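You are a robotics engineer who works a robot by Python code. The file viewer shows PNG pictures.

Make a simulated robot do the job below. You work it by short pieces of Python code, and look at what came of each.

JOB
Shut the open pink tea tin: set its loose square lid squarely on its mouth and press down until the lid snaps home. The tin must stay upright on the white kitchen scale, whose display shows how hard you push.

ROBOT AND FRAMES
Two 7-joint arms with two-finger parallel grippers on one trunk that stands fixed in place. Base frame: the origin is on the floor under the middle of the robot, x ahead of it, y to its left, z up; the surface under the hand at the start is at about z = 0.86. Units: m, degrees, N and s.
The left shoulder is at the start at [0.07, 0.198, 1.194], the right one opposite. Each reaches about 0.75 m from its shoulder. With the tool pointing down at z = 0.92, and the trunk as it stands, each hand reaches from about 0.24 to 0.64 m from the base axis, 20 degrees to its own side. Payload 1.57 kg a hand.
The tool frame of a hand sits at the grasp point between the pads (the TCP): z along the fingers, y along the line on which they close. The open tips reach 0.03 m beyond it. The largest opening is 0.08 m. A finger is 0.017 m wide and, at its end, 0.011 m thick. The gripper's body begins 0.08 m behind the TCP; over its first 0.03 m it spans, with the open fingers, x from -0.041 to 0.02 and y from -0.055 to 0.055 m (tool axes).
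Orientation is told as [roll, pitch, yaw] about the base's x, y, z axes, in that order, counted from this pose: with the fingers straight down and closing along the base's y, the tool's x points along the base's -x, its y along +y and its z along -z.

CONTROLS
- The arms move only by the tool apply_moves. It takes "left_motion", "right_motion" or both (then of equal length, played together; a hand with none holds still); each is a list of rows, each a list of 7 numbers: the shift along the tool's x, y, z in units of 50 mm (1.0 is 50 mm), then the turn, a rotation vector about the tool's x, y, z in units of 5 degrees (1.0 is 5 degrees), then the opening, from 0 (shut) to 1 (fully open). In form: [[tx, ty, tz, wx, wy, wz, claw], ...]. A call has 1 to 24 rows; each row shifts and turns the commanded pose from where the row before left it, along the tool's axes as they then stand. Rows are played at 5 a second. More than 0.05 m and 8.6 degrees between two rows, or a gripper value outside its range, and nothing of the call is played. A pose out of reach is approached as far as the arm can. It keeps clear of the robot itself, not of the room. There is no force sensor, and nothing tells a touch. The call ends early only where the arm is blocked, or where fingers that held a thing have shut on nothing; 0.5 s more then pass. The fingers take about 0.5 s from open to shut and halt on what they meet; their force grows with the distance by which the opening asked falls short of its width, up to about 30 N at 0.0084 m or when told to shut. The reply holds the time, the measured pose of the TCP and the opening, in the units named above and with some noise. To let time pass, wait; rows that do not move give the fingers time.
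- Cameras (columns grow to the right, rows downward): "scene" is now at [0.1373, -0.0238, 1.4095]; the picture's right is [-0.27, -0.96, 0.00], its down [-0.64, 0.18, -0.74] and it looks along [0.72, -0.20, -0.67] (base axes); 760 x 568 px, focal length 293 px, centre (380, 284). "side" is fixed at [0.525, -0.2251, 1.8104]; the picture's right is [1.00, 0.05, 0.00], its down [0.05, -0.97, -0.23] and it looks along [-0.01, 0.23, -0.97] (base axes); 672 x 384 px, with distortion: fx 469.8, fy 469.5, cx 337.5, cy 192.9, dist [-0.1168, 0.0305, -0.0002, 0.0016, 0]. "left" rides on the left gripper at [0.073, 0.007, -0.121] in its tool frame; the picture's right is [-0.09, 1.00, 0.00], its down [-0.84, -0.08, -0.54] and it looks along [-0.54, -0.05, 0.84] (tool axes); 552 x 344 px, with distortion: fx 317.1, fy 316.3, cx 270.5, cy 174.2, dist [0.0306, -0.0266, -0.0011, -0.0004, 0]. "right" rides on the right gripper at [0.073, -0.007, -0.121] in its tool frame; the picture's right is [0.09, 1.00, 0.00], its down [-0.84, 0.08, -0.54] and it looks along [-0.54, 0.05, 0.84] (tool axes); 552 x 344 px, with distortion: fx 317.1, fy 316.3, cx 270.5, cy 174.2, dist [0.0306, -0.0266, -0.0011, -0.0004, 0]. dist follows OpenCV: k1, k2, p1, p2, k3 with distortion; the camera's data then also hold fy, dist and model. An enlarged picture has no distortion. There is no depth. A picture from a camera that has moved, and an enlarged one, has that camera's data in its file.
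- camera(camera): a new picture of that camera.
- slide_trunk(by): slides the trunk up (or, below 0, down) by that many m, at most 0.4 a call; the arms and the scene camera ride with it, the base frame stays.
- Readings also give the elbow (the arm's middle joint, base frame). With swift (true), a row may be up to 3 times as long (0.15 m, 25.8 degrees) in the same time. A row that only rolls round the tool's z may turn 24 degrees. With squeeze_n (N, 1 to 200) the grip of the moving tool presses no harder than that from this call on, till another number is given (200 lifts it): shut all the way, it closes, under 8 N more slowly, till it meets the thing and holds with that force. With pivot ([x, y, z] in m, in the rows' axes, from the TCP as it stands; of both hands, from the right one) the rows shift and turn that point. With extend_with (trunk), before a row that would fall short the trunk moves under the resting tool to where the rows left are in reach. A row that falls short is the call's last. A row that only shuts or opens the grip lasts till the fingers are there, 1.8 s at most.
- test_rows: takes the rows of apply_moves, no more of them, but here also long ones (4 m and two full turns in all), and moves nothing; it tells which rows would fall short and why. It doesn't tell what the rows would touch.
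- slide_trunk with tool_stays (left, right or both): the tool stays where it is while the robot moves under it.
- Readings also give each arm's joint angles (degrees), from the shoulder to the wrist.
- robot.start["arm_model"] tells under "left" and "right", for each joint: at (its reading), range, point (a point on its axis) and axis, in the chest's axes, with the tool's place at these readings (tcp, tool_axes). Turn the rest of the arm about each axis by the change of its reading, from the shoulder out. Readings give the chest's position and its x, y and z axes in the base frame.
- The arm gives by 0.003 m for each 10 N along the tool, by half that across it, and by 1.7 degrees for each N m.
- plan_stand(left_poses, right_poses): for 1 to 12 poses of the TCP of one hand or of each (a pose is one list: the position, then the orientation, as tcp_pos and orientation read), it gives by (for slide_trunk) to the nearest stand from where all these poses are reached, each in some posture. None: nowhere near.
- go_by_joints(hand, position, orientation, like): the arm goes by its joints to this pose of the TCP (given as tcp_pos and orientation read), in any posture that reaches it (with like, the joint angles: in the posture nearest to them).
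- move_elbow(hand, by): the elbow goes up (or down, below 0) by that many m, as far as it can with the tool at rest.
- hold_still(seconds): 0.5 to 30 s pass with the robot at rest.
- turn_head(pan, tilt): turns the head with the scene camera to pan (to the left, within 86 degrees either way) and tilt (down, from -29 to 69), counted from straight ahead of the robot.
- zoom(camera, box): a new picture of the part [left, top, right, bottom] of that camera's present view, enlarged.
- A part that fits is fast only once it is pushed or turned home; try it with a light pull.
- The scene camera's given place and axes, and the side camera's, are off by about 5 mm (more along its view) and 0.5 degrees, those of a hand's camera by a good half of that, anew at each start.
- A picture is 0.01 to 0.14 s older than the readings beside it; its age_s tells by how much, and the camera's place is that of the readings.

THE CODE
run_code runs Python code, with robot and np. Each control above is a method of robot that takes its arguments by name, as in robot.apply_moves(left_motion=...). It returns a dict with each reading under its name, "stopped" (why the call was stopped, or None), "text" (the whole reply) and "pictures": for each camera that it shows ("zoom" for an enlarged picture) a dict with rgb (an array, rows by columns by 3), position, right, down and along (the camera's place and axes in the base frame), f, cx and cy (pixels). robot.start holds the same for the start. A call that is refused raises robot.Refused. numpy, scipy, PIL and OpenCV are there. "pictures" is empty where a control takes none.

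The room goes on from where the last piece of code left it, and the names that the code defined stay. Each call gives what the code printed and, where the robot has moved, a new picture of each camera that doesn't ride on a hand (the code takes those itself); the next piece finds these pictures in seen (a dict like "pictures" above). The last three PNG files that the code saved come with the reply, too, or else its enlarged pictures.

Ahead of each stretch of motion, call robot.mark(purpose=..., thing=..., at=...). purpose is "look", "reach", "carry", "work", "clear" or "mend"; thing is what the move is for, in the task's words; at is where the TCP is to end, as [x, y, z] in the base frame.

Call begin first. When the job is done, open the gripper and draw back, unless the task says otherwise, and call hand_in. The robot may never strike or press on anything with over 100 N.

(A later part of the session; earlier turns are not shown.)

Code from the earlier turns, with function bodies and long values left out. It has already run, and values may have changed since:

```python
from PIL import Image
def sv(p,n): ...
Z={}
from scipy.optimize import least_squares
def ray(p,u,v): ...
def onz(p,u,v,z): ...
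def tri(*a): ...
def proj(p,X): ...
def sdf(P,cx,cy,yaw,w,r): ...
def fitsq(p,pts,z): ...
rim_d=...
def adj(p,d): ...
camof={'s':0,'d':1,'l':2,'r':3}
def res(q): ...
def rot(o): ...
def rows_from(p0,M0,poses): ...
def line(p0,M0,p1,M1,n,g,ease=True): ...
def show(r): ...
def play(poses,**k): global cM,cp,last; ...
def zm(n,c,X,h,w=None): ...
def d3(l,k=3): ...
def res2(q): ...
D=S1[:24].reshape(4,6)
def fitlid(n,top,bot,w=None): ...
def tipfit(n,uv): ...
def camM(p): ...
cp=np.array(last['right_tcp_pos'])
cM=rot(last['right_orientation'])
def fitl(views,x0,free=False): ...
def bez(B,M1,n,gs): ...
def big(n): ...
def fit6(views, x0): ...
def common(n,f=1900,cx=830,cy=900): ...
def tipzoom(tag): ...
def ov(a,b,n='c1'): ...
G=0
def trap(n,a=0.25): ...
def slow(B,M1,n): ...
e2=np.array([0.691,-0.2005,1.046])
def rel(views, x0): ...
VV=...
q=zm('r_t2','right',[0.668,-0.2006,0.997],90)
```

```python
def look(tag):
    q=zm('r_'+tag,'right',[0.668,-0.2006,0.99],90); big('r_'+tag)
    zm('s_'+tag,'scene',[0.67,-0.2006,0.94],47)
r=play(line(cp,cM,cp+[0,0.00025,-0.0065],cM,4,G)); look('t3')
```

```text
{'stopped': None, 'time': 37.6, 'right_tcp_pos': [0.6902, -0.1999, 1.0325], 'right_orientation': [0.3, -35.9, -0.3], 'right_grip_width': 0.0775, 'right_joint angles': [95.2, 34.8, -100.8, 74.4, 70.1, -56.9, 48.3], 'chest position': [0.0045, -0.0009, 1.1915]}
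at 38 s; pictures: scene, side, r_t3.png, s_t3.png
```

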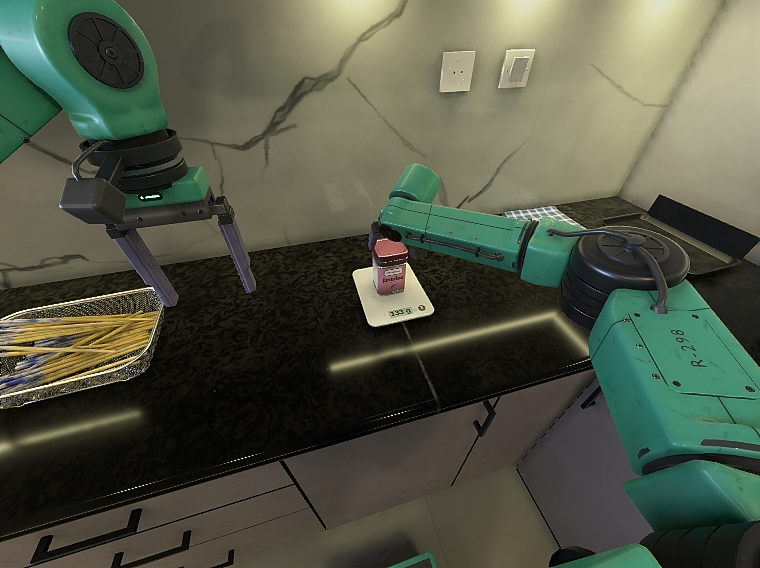

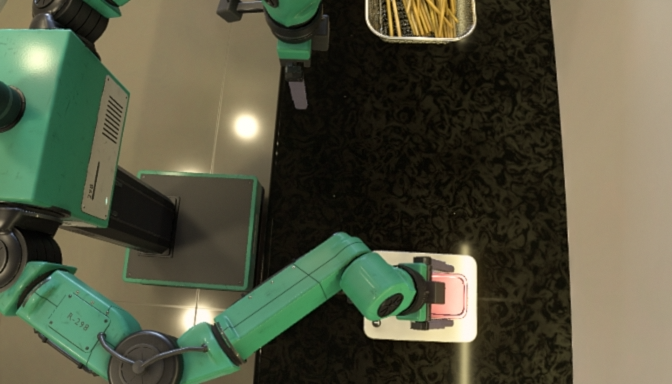

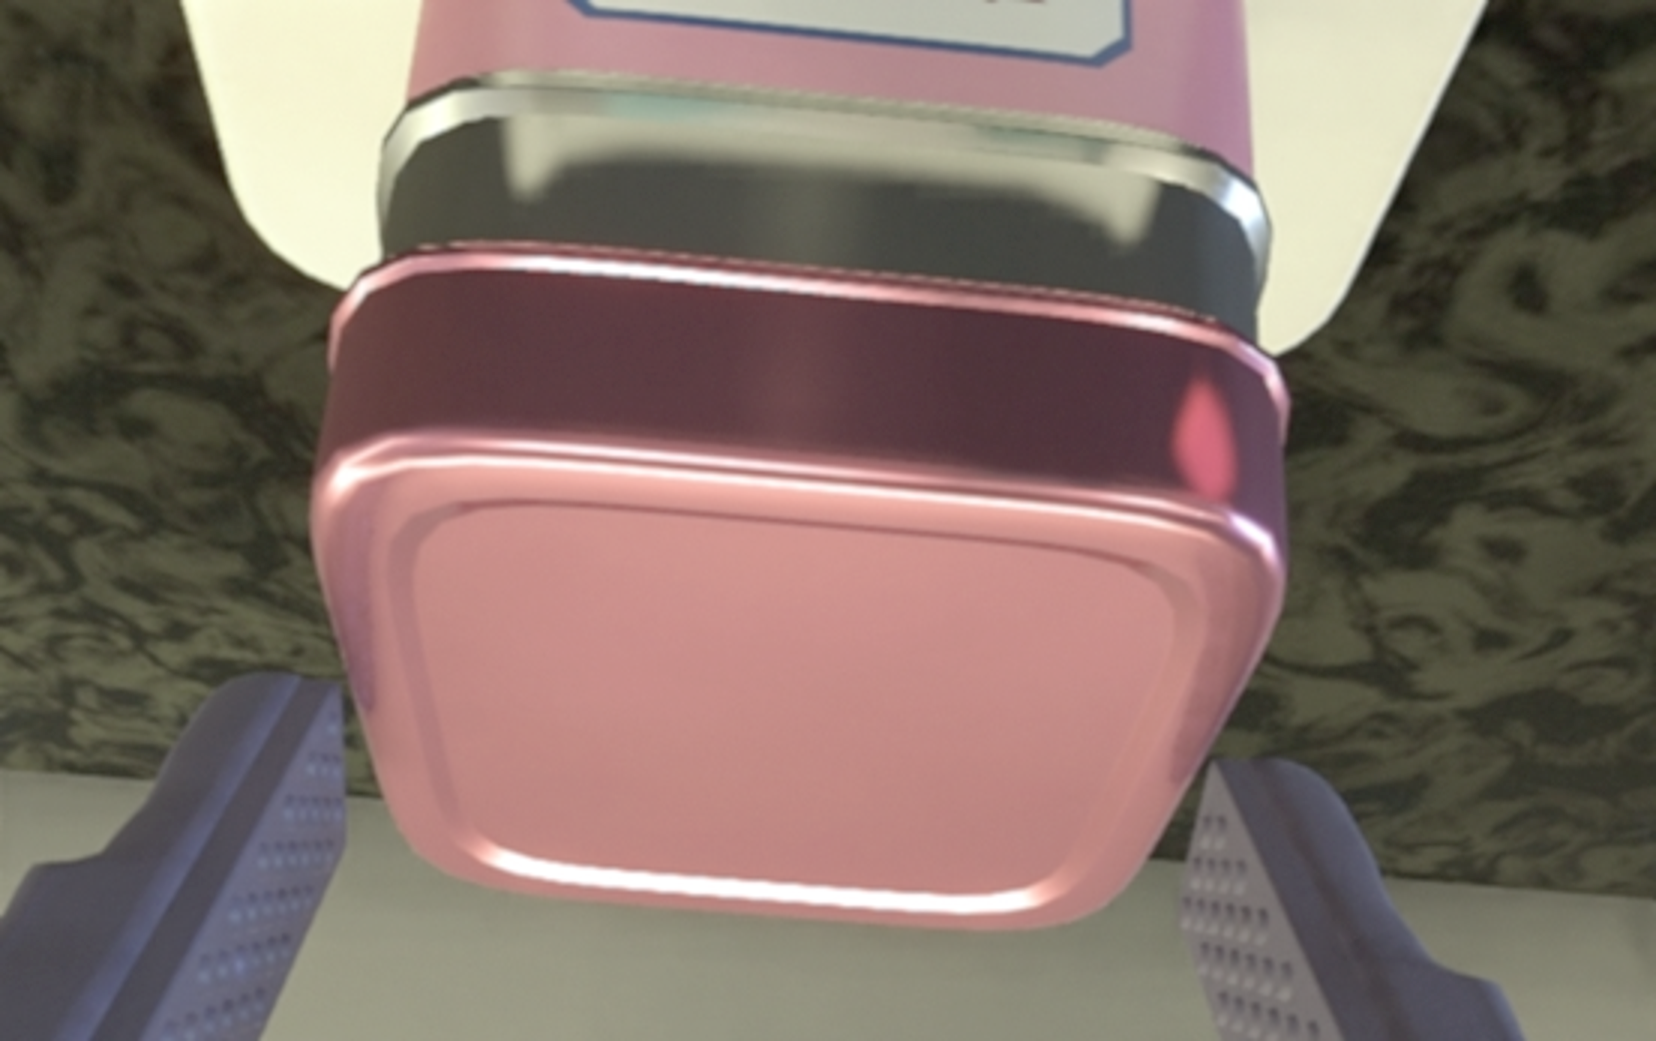

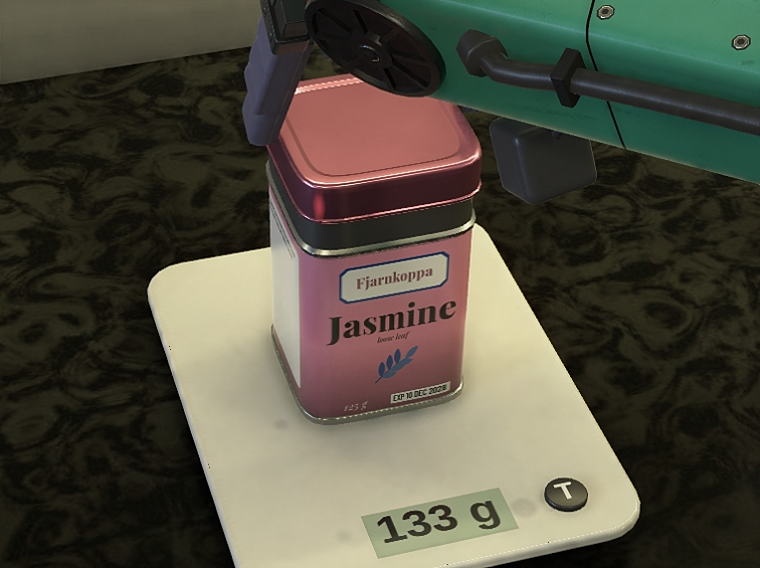

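```python
r=play(line(cp,cM,cp+[0,0,-0.008],cM,4,G)); look('t4')
```

```text
{'stopped': None, 'time': 38.7, 'right_tcp_pos': [0.6903, -0.2006, 1.0238], 'right_orientation': [0.4, -35.9, -0.3], 'right_grip_width': 0.0775, 'right_joint angles': [94.3, 34.9, -101.0, 74.4, 69.3, -56.1, 48.8], 'chest position': [0.0046, -0.0009, 1.1915]}
at 39 s; pictures: scene, side, r_t4.png, s_t4.png
```

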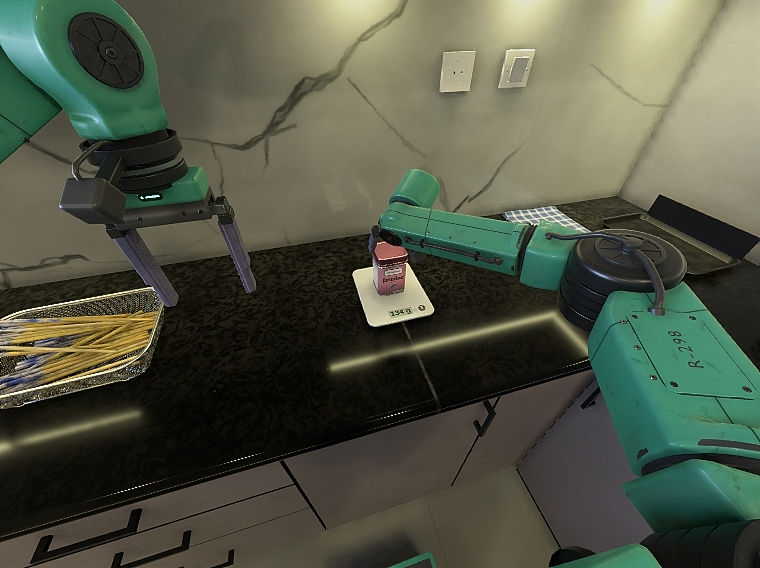

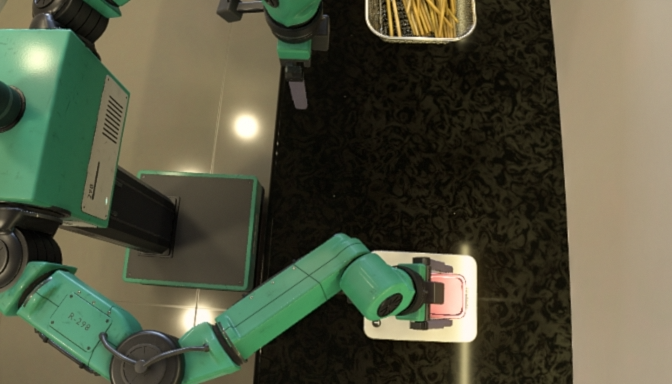

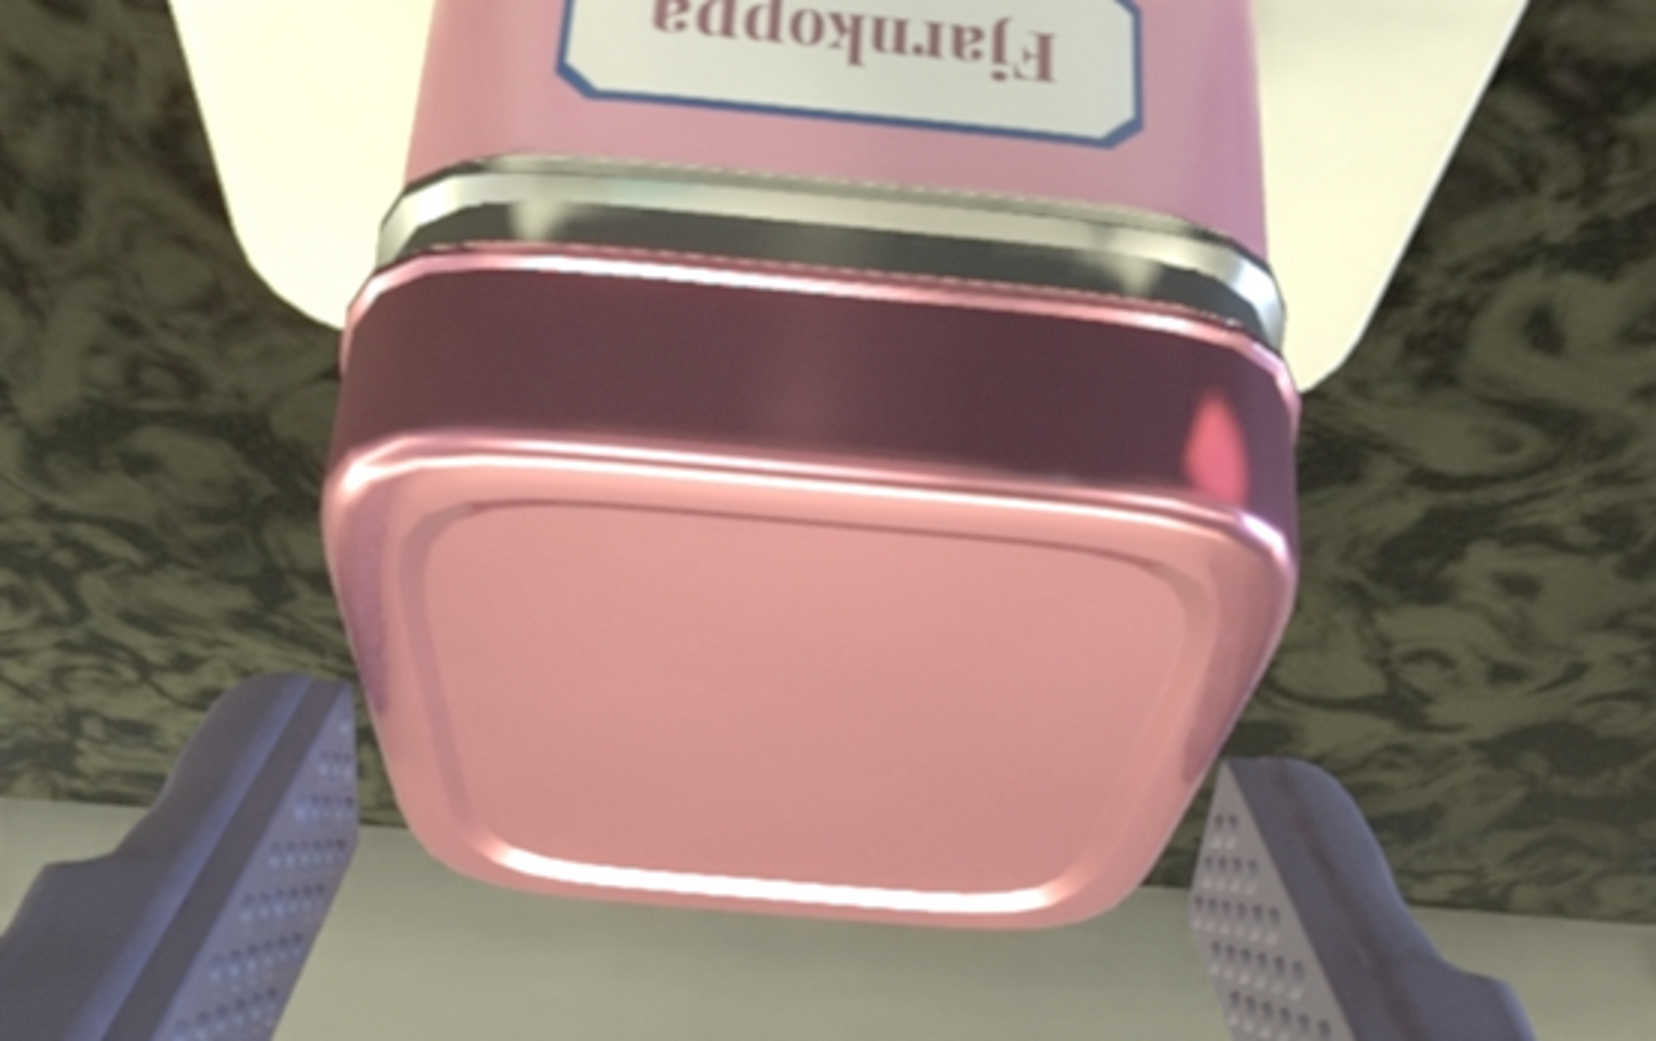

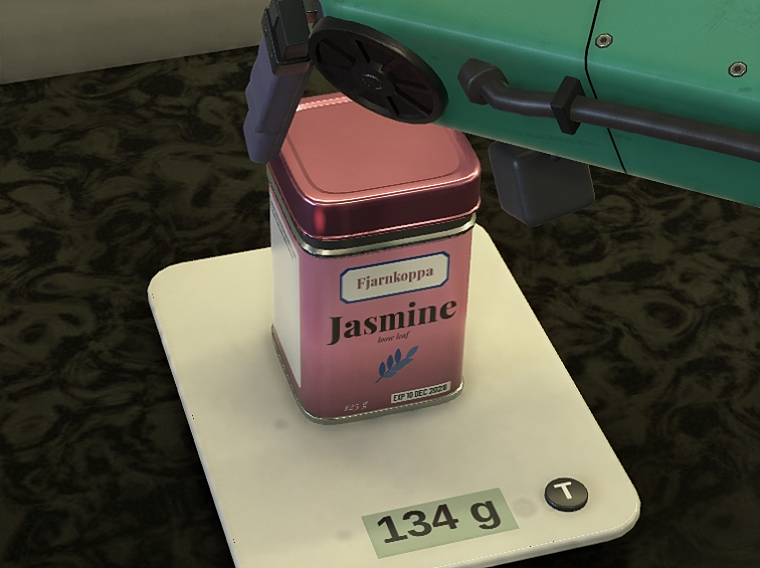

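```python
robot.mark(purpose='work',thing='square lid',at=[0.690,-0.2006,1.018])
z4=cp[2]
r=play(line(cp,cM,cp+[0,0,-0.005],cM,4,G)); look('t5'); print(cp,r['chest axes'])
```

```text
{'stopped': None, 'time': 39.8, 'right_tcp_pos': [0.6898, -0.2014, 1.0213], 'right_orientation': [0.2, -36.2, -0.4], 'right_grip_width': 0.0775, 'right_joint angles': [93.8, 34.7, -101.0, 74.1, 68.7, -55.6, 49.1], 'chest position': [0.002, 0.0006, 1.1921]}
[ 0.6902 -0.2013  1.0175] [[1.0, 0.0, -0.0022], [0.0, 1.0, -0.0001], [0.0022, 0.0001, 1.0]]
at 40 s; pictures: scene, side, r_t5.png, s_t5.png
```

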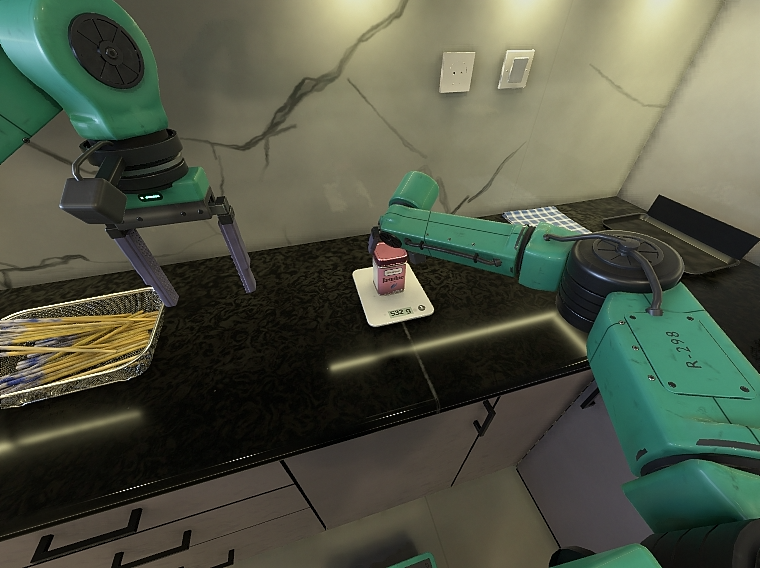

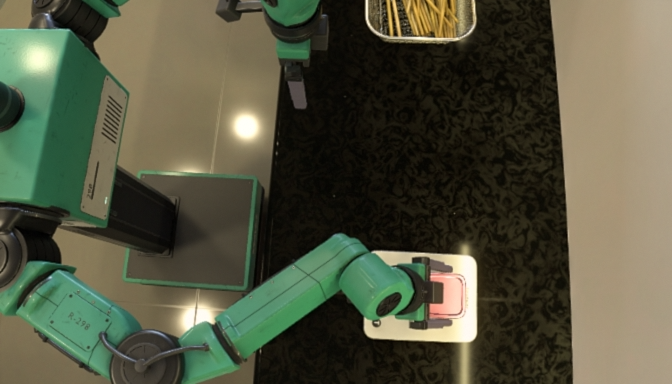

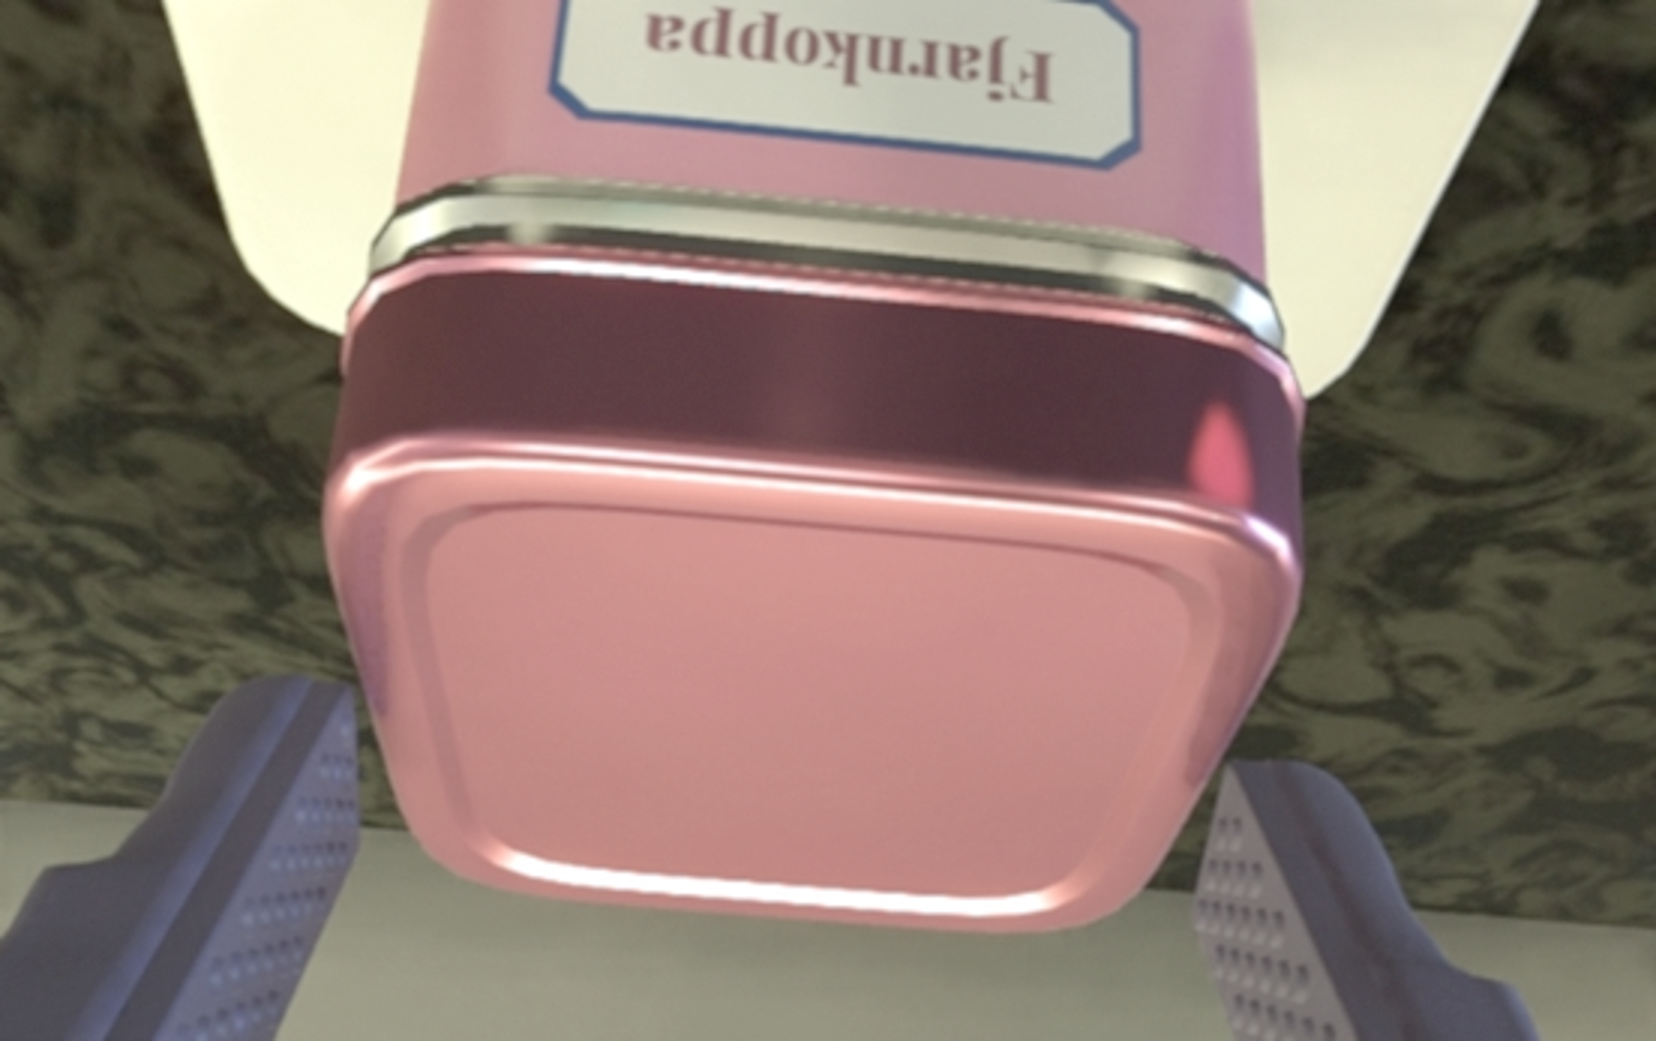

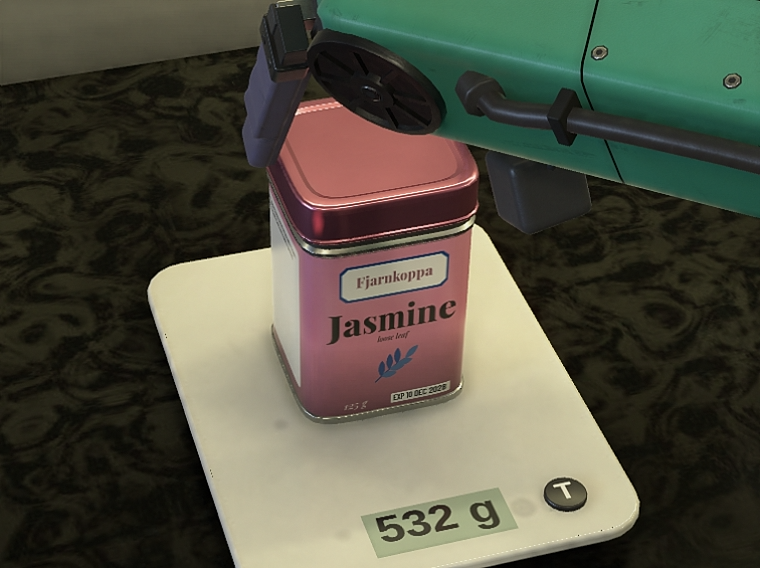

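```python
r=play(line(cp,cM,cp+[0,0,-0.005],cM,4,G)); look('t6'); print(cp,r['chest axes'])
```

```text
{'stopped': None, 'time': 40.9, 'right_tcp_pos': [0.6902, -0.1996, 1.0211], 'right_orientation': [0.1, -36.7, -0.3], 'right_grip_width': 0.0775, 'right_joint angles': [93.5, 34.6, -101.0, 73.9, 68.1, -55.1, 49.3], 'chest position': [0.0009, -0.0008, 1.193]}
[ 0.6902 -0.2013  1.0125] [[1.0, -0.0001, -0.0009], [0.0001, 1.0, -0.0002], [0.0009, 0.0002, 1.0]]
at 41 s; pictures: scene, side, r_t6.png, s_t6.png
```

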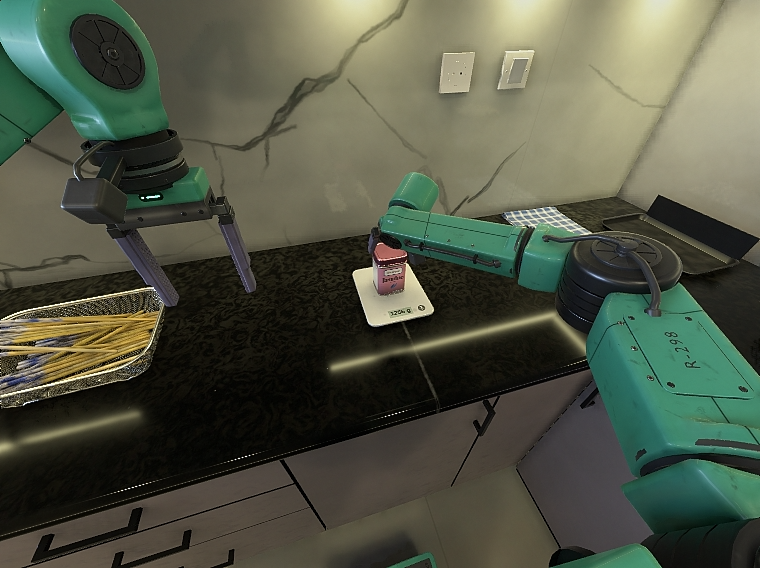

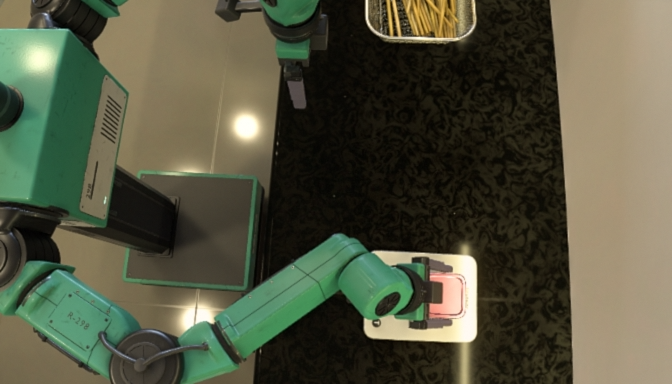

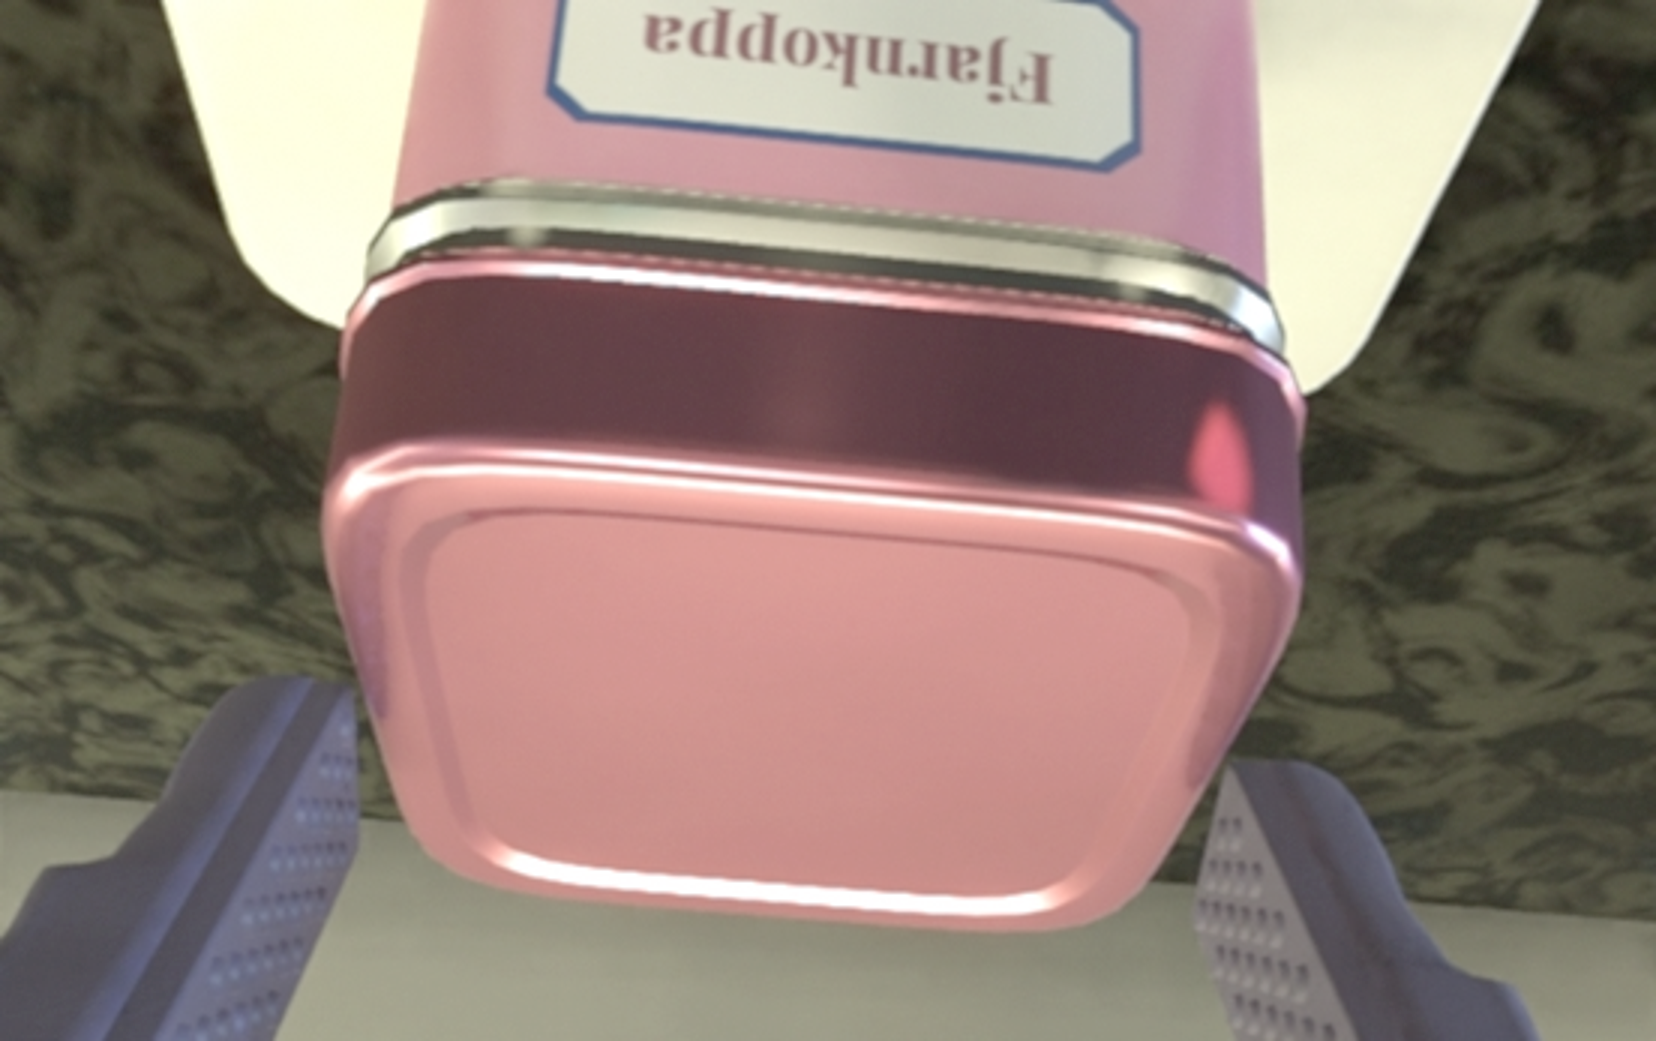

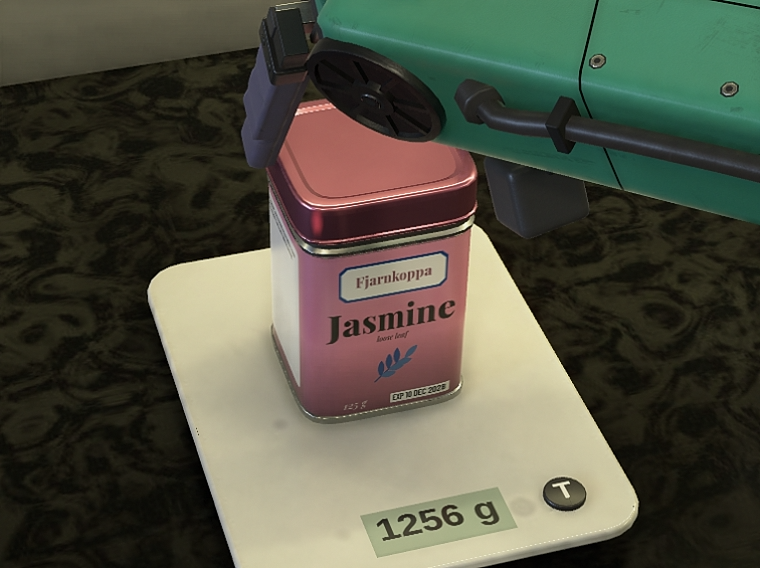

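```python
r=play(line(cp,cM,cp+[0,0,-0.006],cM,4,G)); look('t7'); print(cp,r['chest axes'])
```

```text
{'stopped': None, 'time': 41.8, 'right_tcp_pos': [0.6904, -0.2, 1.0195], 'right_orientation': [0.2, -37.2, -0.2], 'right_grip_width': 0.0775, 'right_joint angles': [93.0, 34.7, -101.0, 74.0, 67.4, -54.6, 49.6], 'chest position': [-0.0009, 0.0003, 1.1923]}
[ 0.6902 -0.2013  1.0065] [[1.0, -0.0001, 0.0005], [0.0001, 1.0, -0.0004], [-0.0005, 0.0004, 1.0]]
at 42 s; pictures: scene, side, r_t7.png, s_t7.png
```

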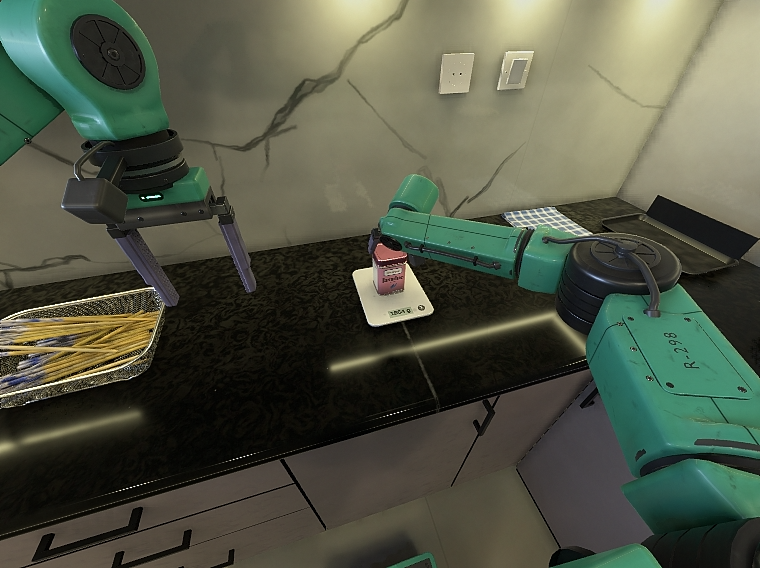

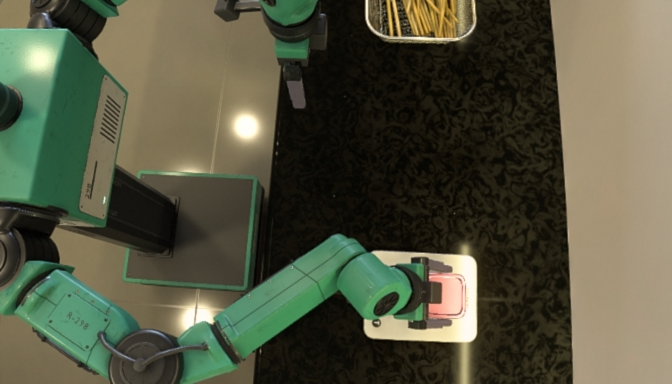

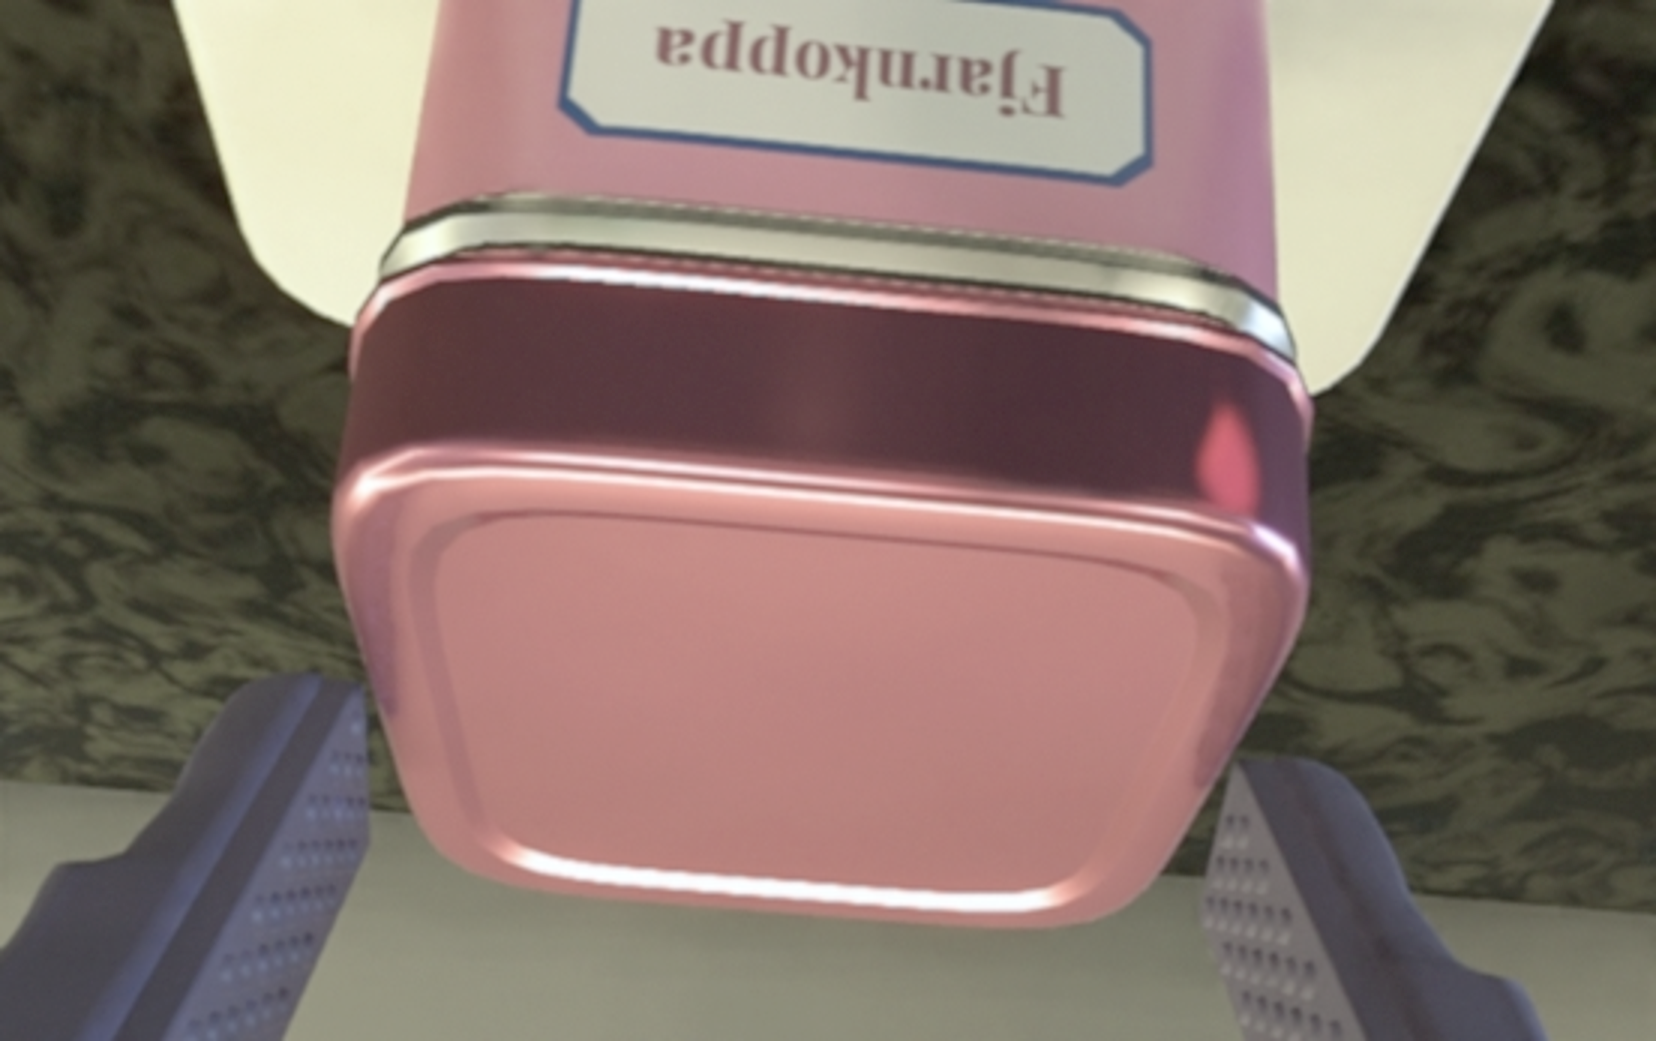

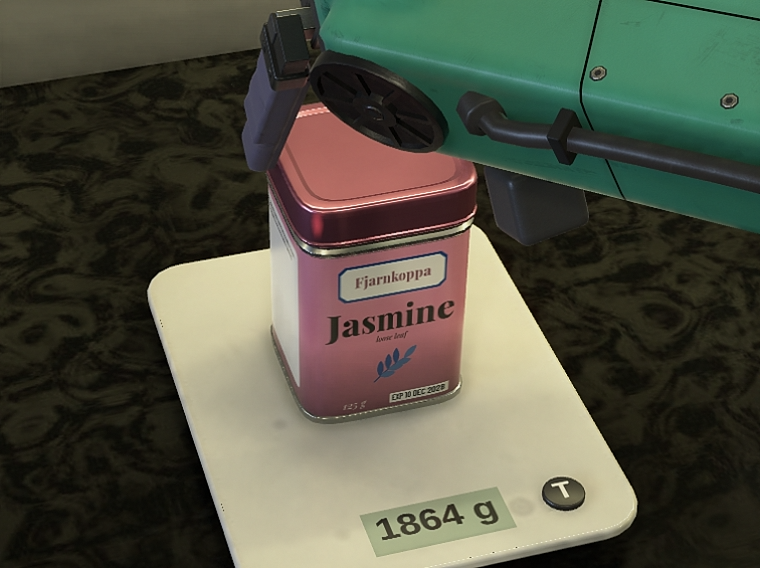

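```python
def seam(tag):
    q=zm('r_s'+tag,'right',[0.662,-0.2003,0.977],29); return q['rgb']
SM=[seam('7')]
r=play(line(cp,cM,cp+[0,0,-0.004],cM,3,G)); SM.append(seam('8')); look('t8'); print(cp,r['chest axes'])
Image.fromarray(np.hstack(SM)).save('seam.png')
```

```text
{'stopped': None, 'time': 42.7, 'right_tcp_pos': [0.6902, -0.1999, 1.0193], 'right_orientation': [-0.2, -37.5, -0.1], 'right_grip_width': 0.0775, 'right_joint angles': [92.7, 34.8, -101.0, 74.0, 66.7, -54.1, 49.9], 'chest position': [-0.0014, 0.0011, 1.192]}
[ 0.6902 -0.2013  1.0025] [[1.0, 0.0, 0.0017], [0.0, 1.0, -0.0008], [-0.0017, 0.0008, 1.0]]
at 43 s; pictures: scene, side, r_t8.png, s_t8.png, seam.png
```

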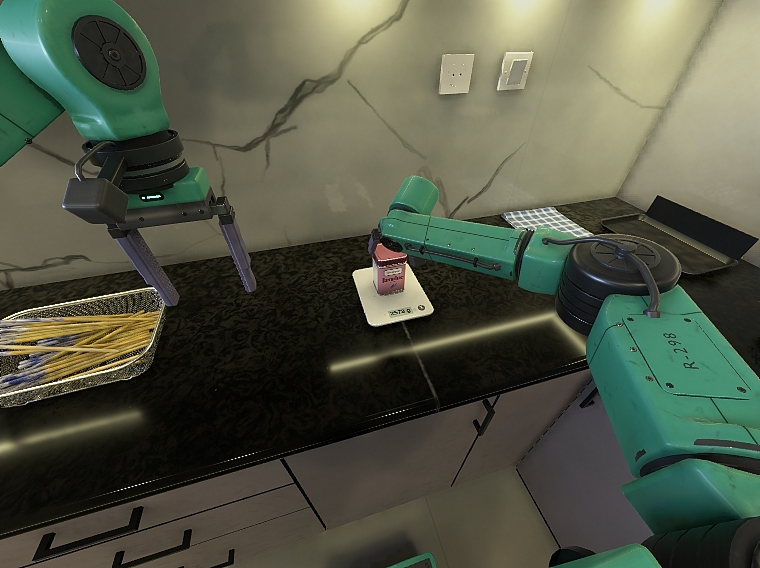

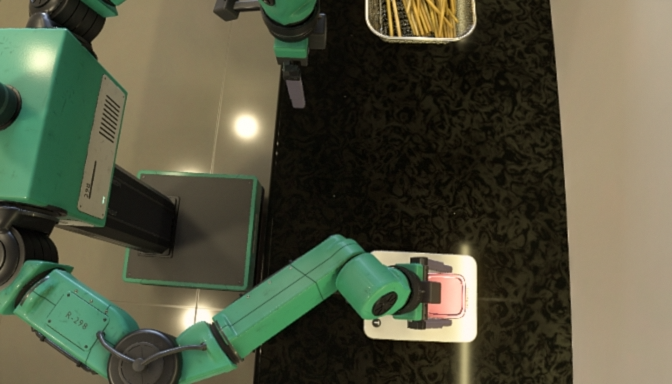

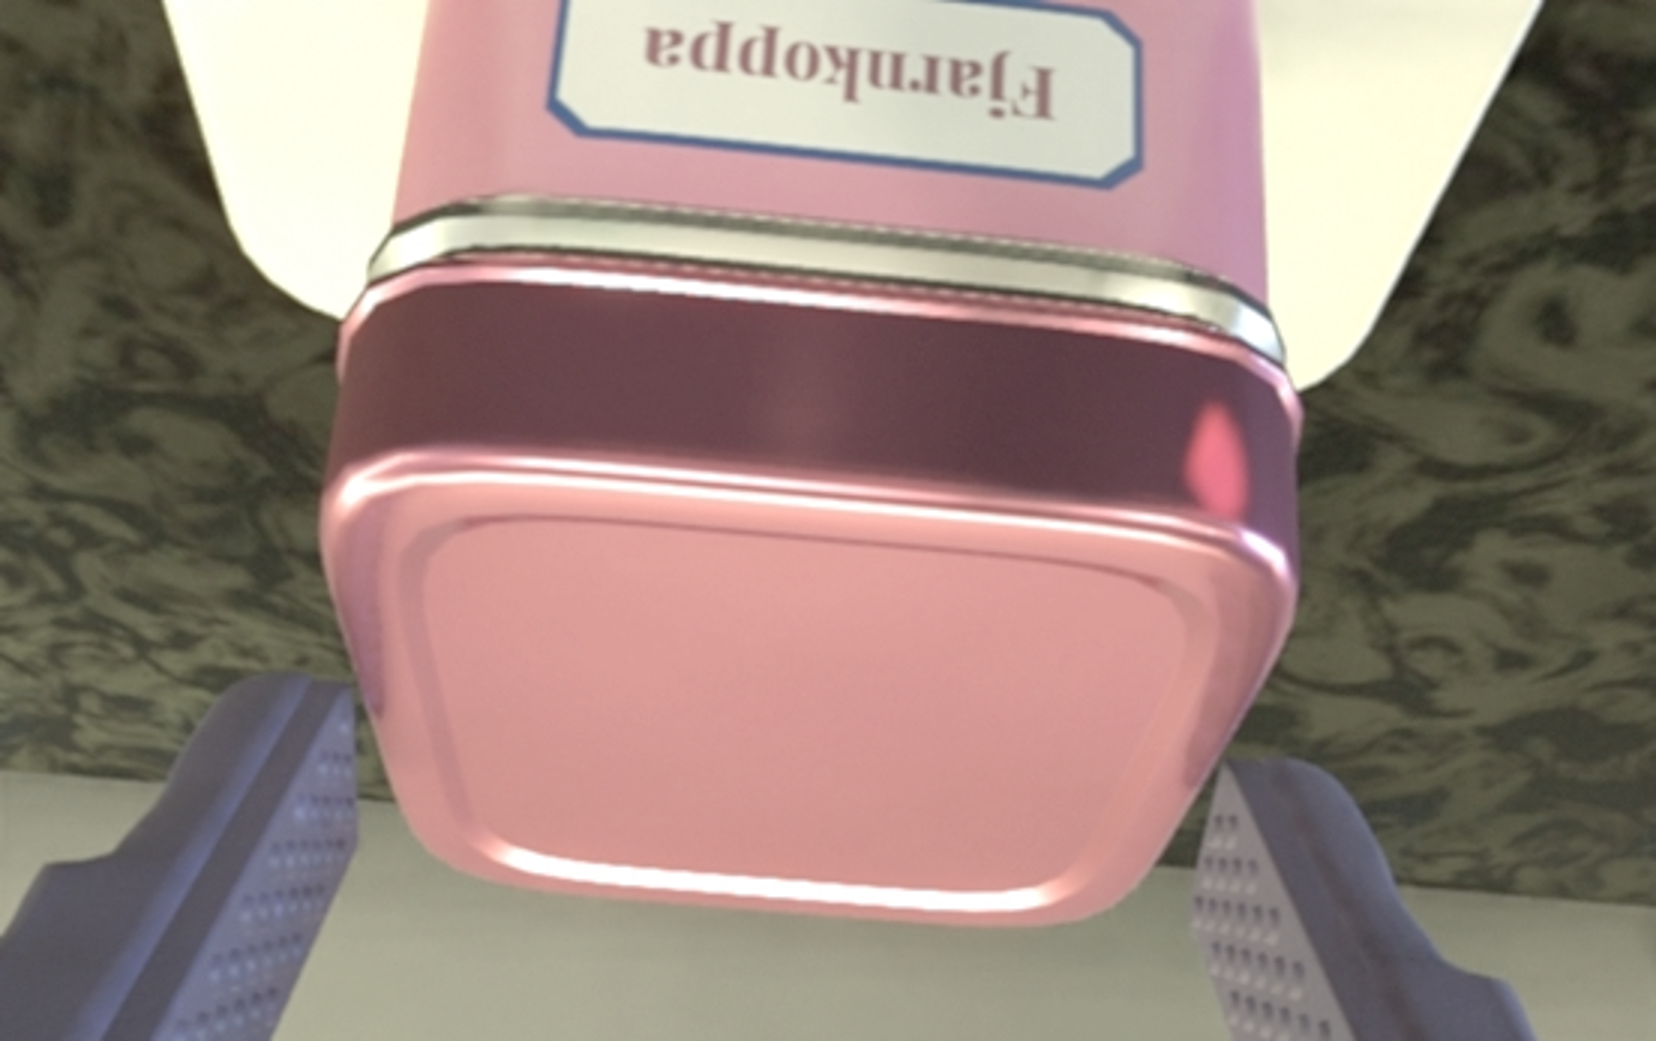

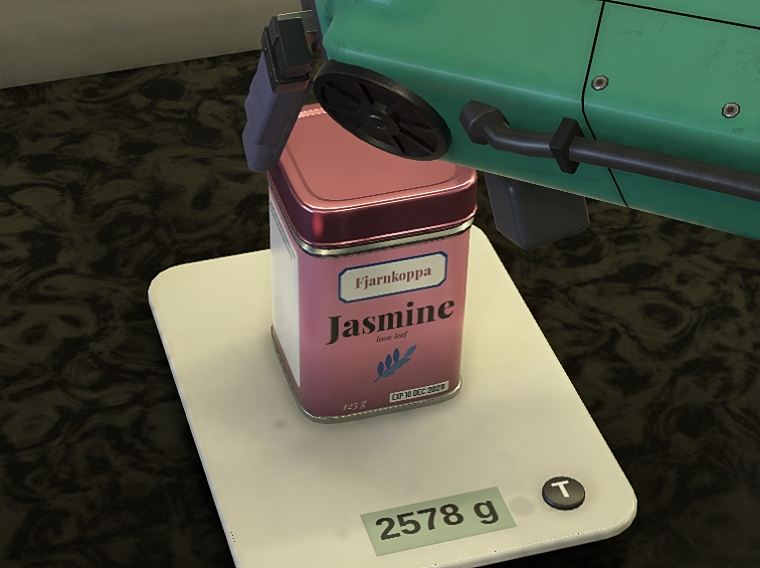

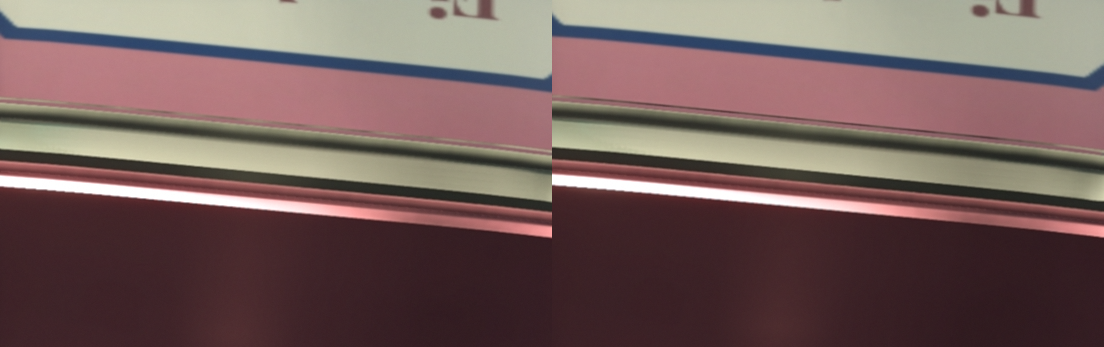

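```python
r=play(line(cp,cM,np.array([cp[0],cp[1],1.0184]),cM,6,G)); SM.append(seam('9')); look('t9'); print(cp,r['chest axes'])
Image.fromarray(np.hstack(SM[-2:])).save('seam.png')
```

```text
{'stopped': None, 'time': 44.1, 'right_tcp_pos': [0.6896, -0.1998, 1.0192], 'right_orientation': [-0.1, -36.0, -0.1], 'right_grip_width': 0.0775, 'right_joint angles': [93.3, 34.5, -100.4, 73.8, 68.5, -56.1, 48.6], 'chest position': [0.0029, -0.0004, 1.1917]}
[ 0.6902 -0.2013  1.0184] [[1.0, 0.0001, -0.0025], [-0.0001, 1.0, 0.0001], [0.0025, -0.0001, 1.0]]
at 44 s; pictures: scene, side, r_t9.png, s_t9.png, seam.png
```

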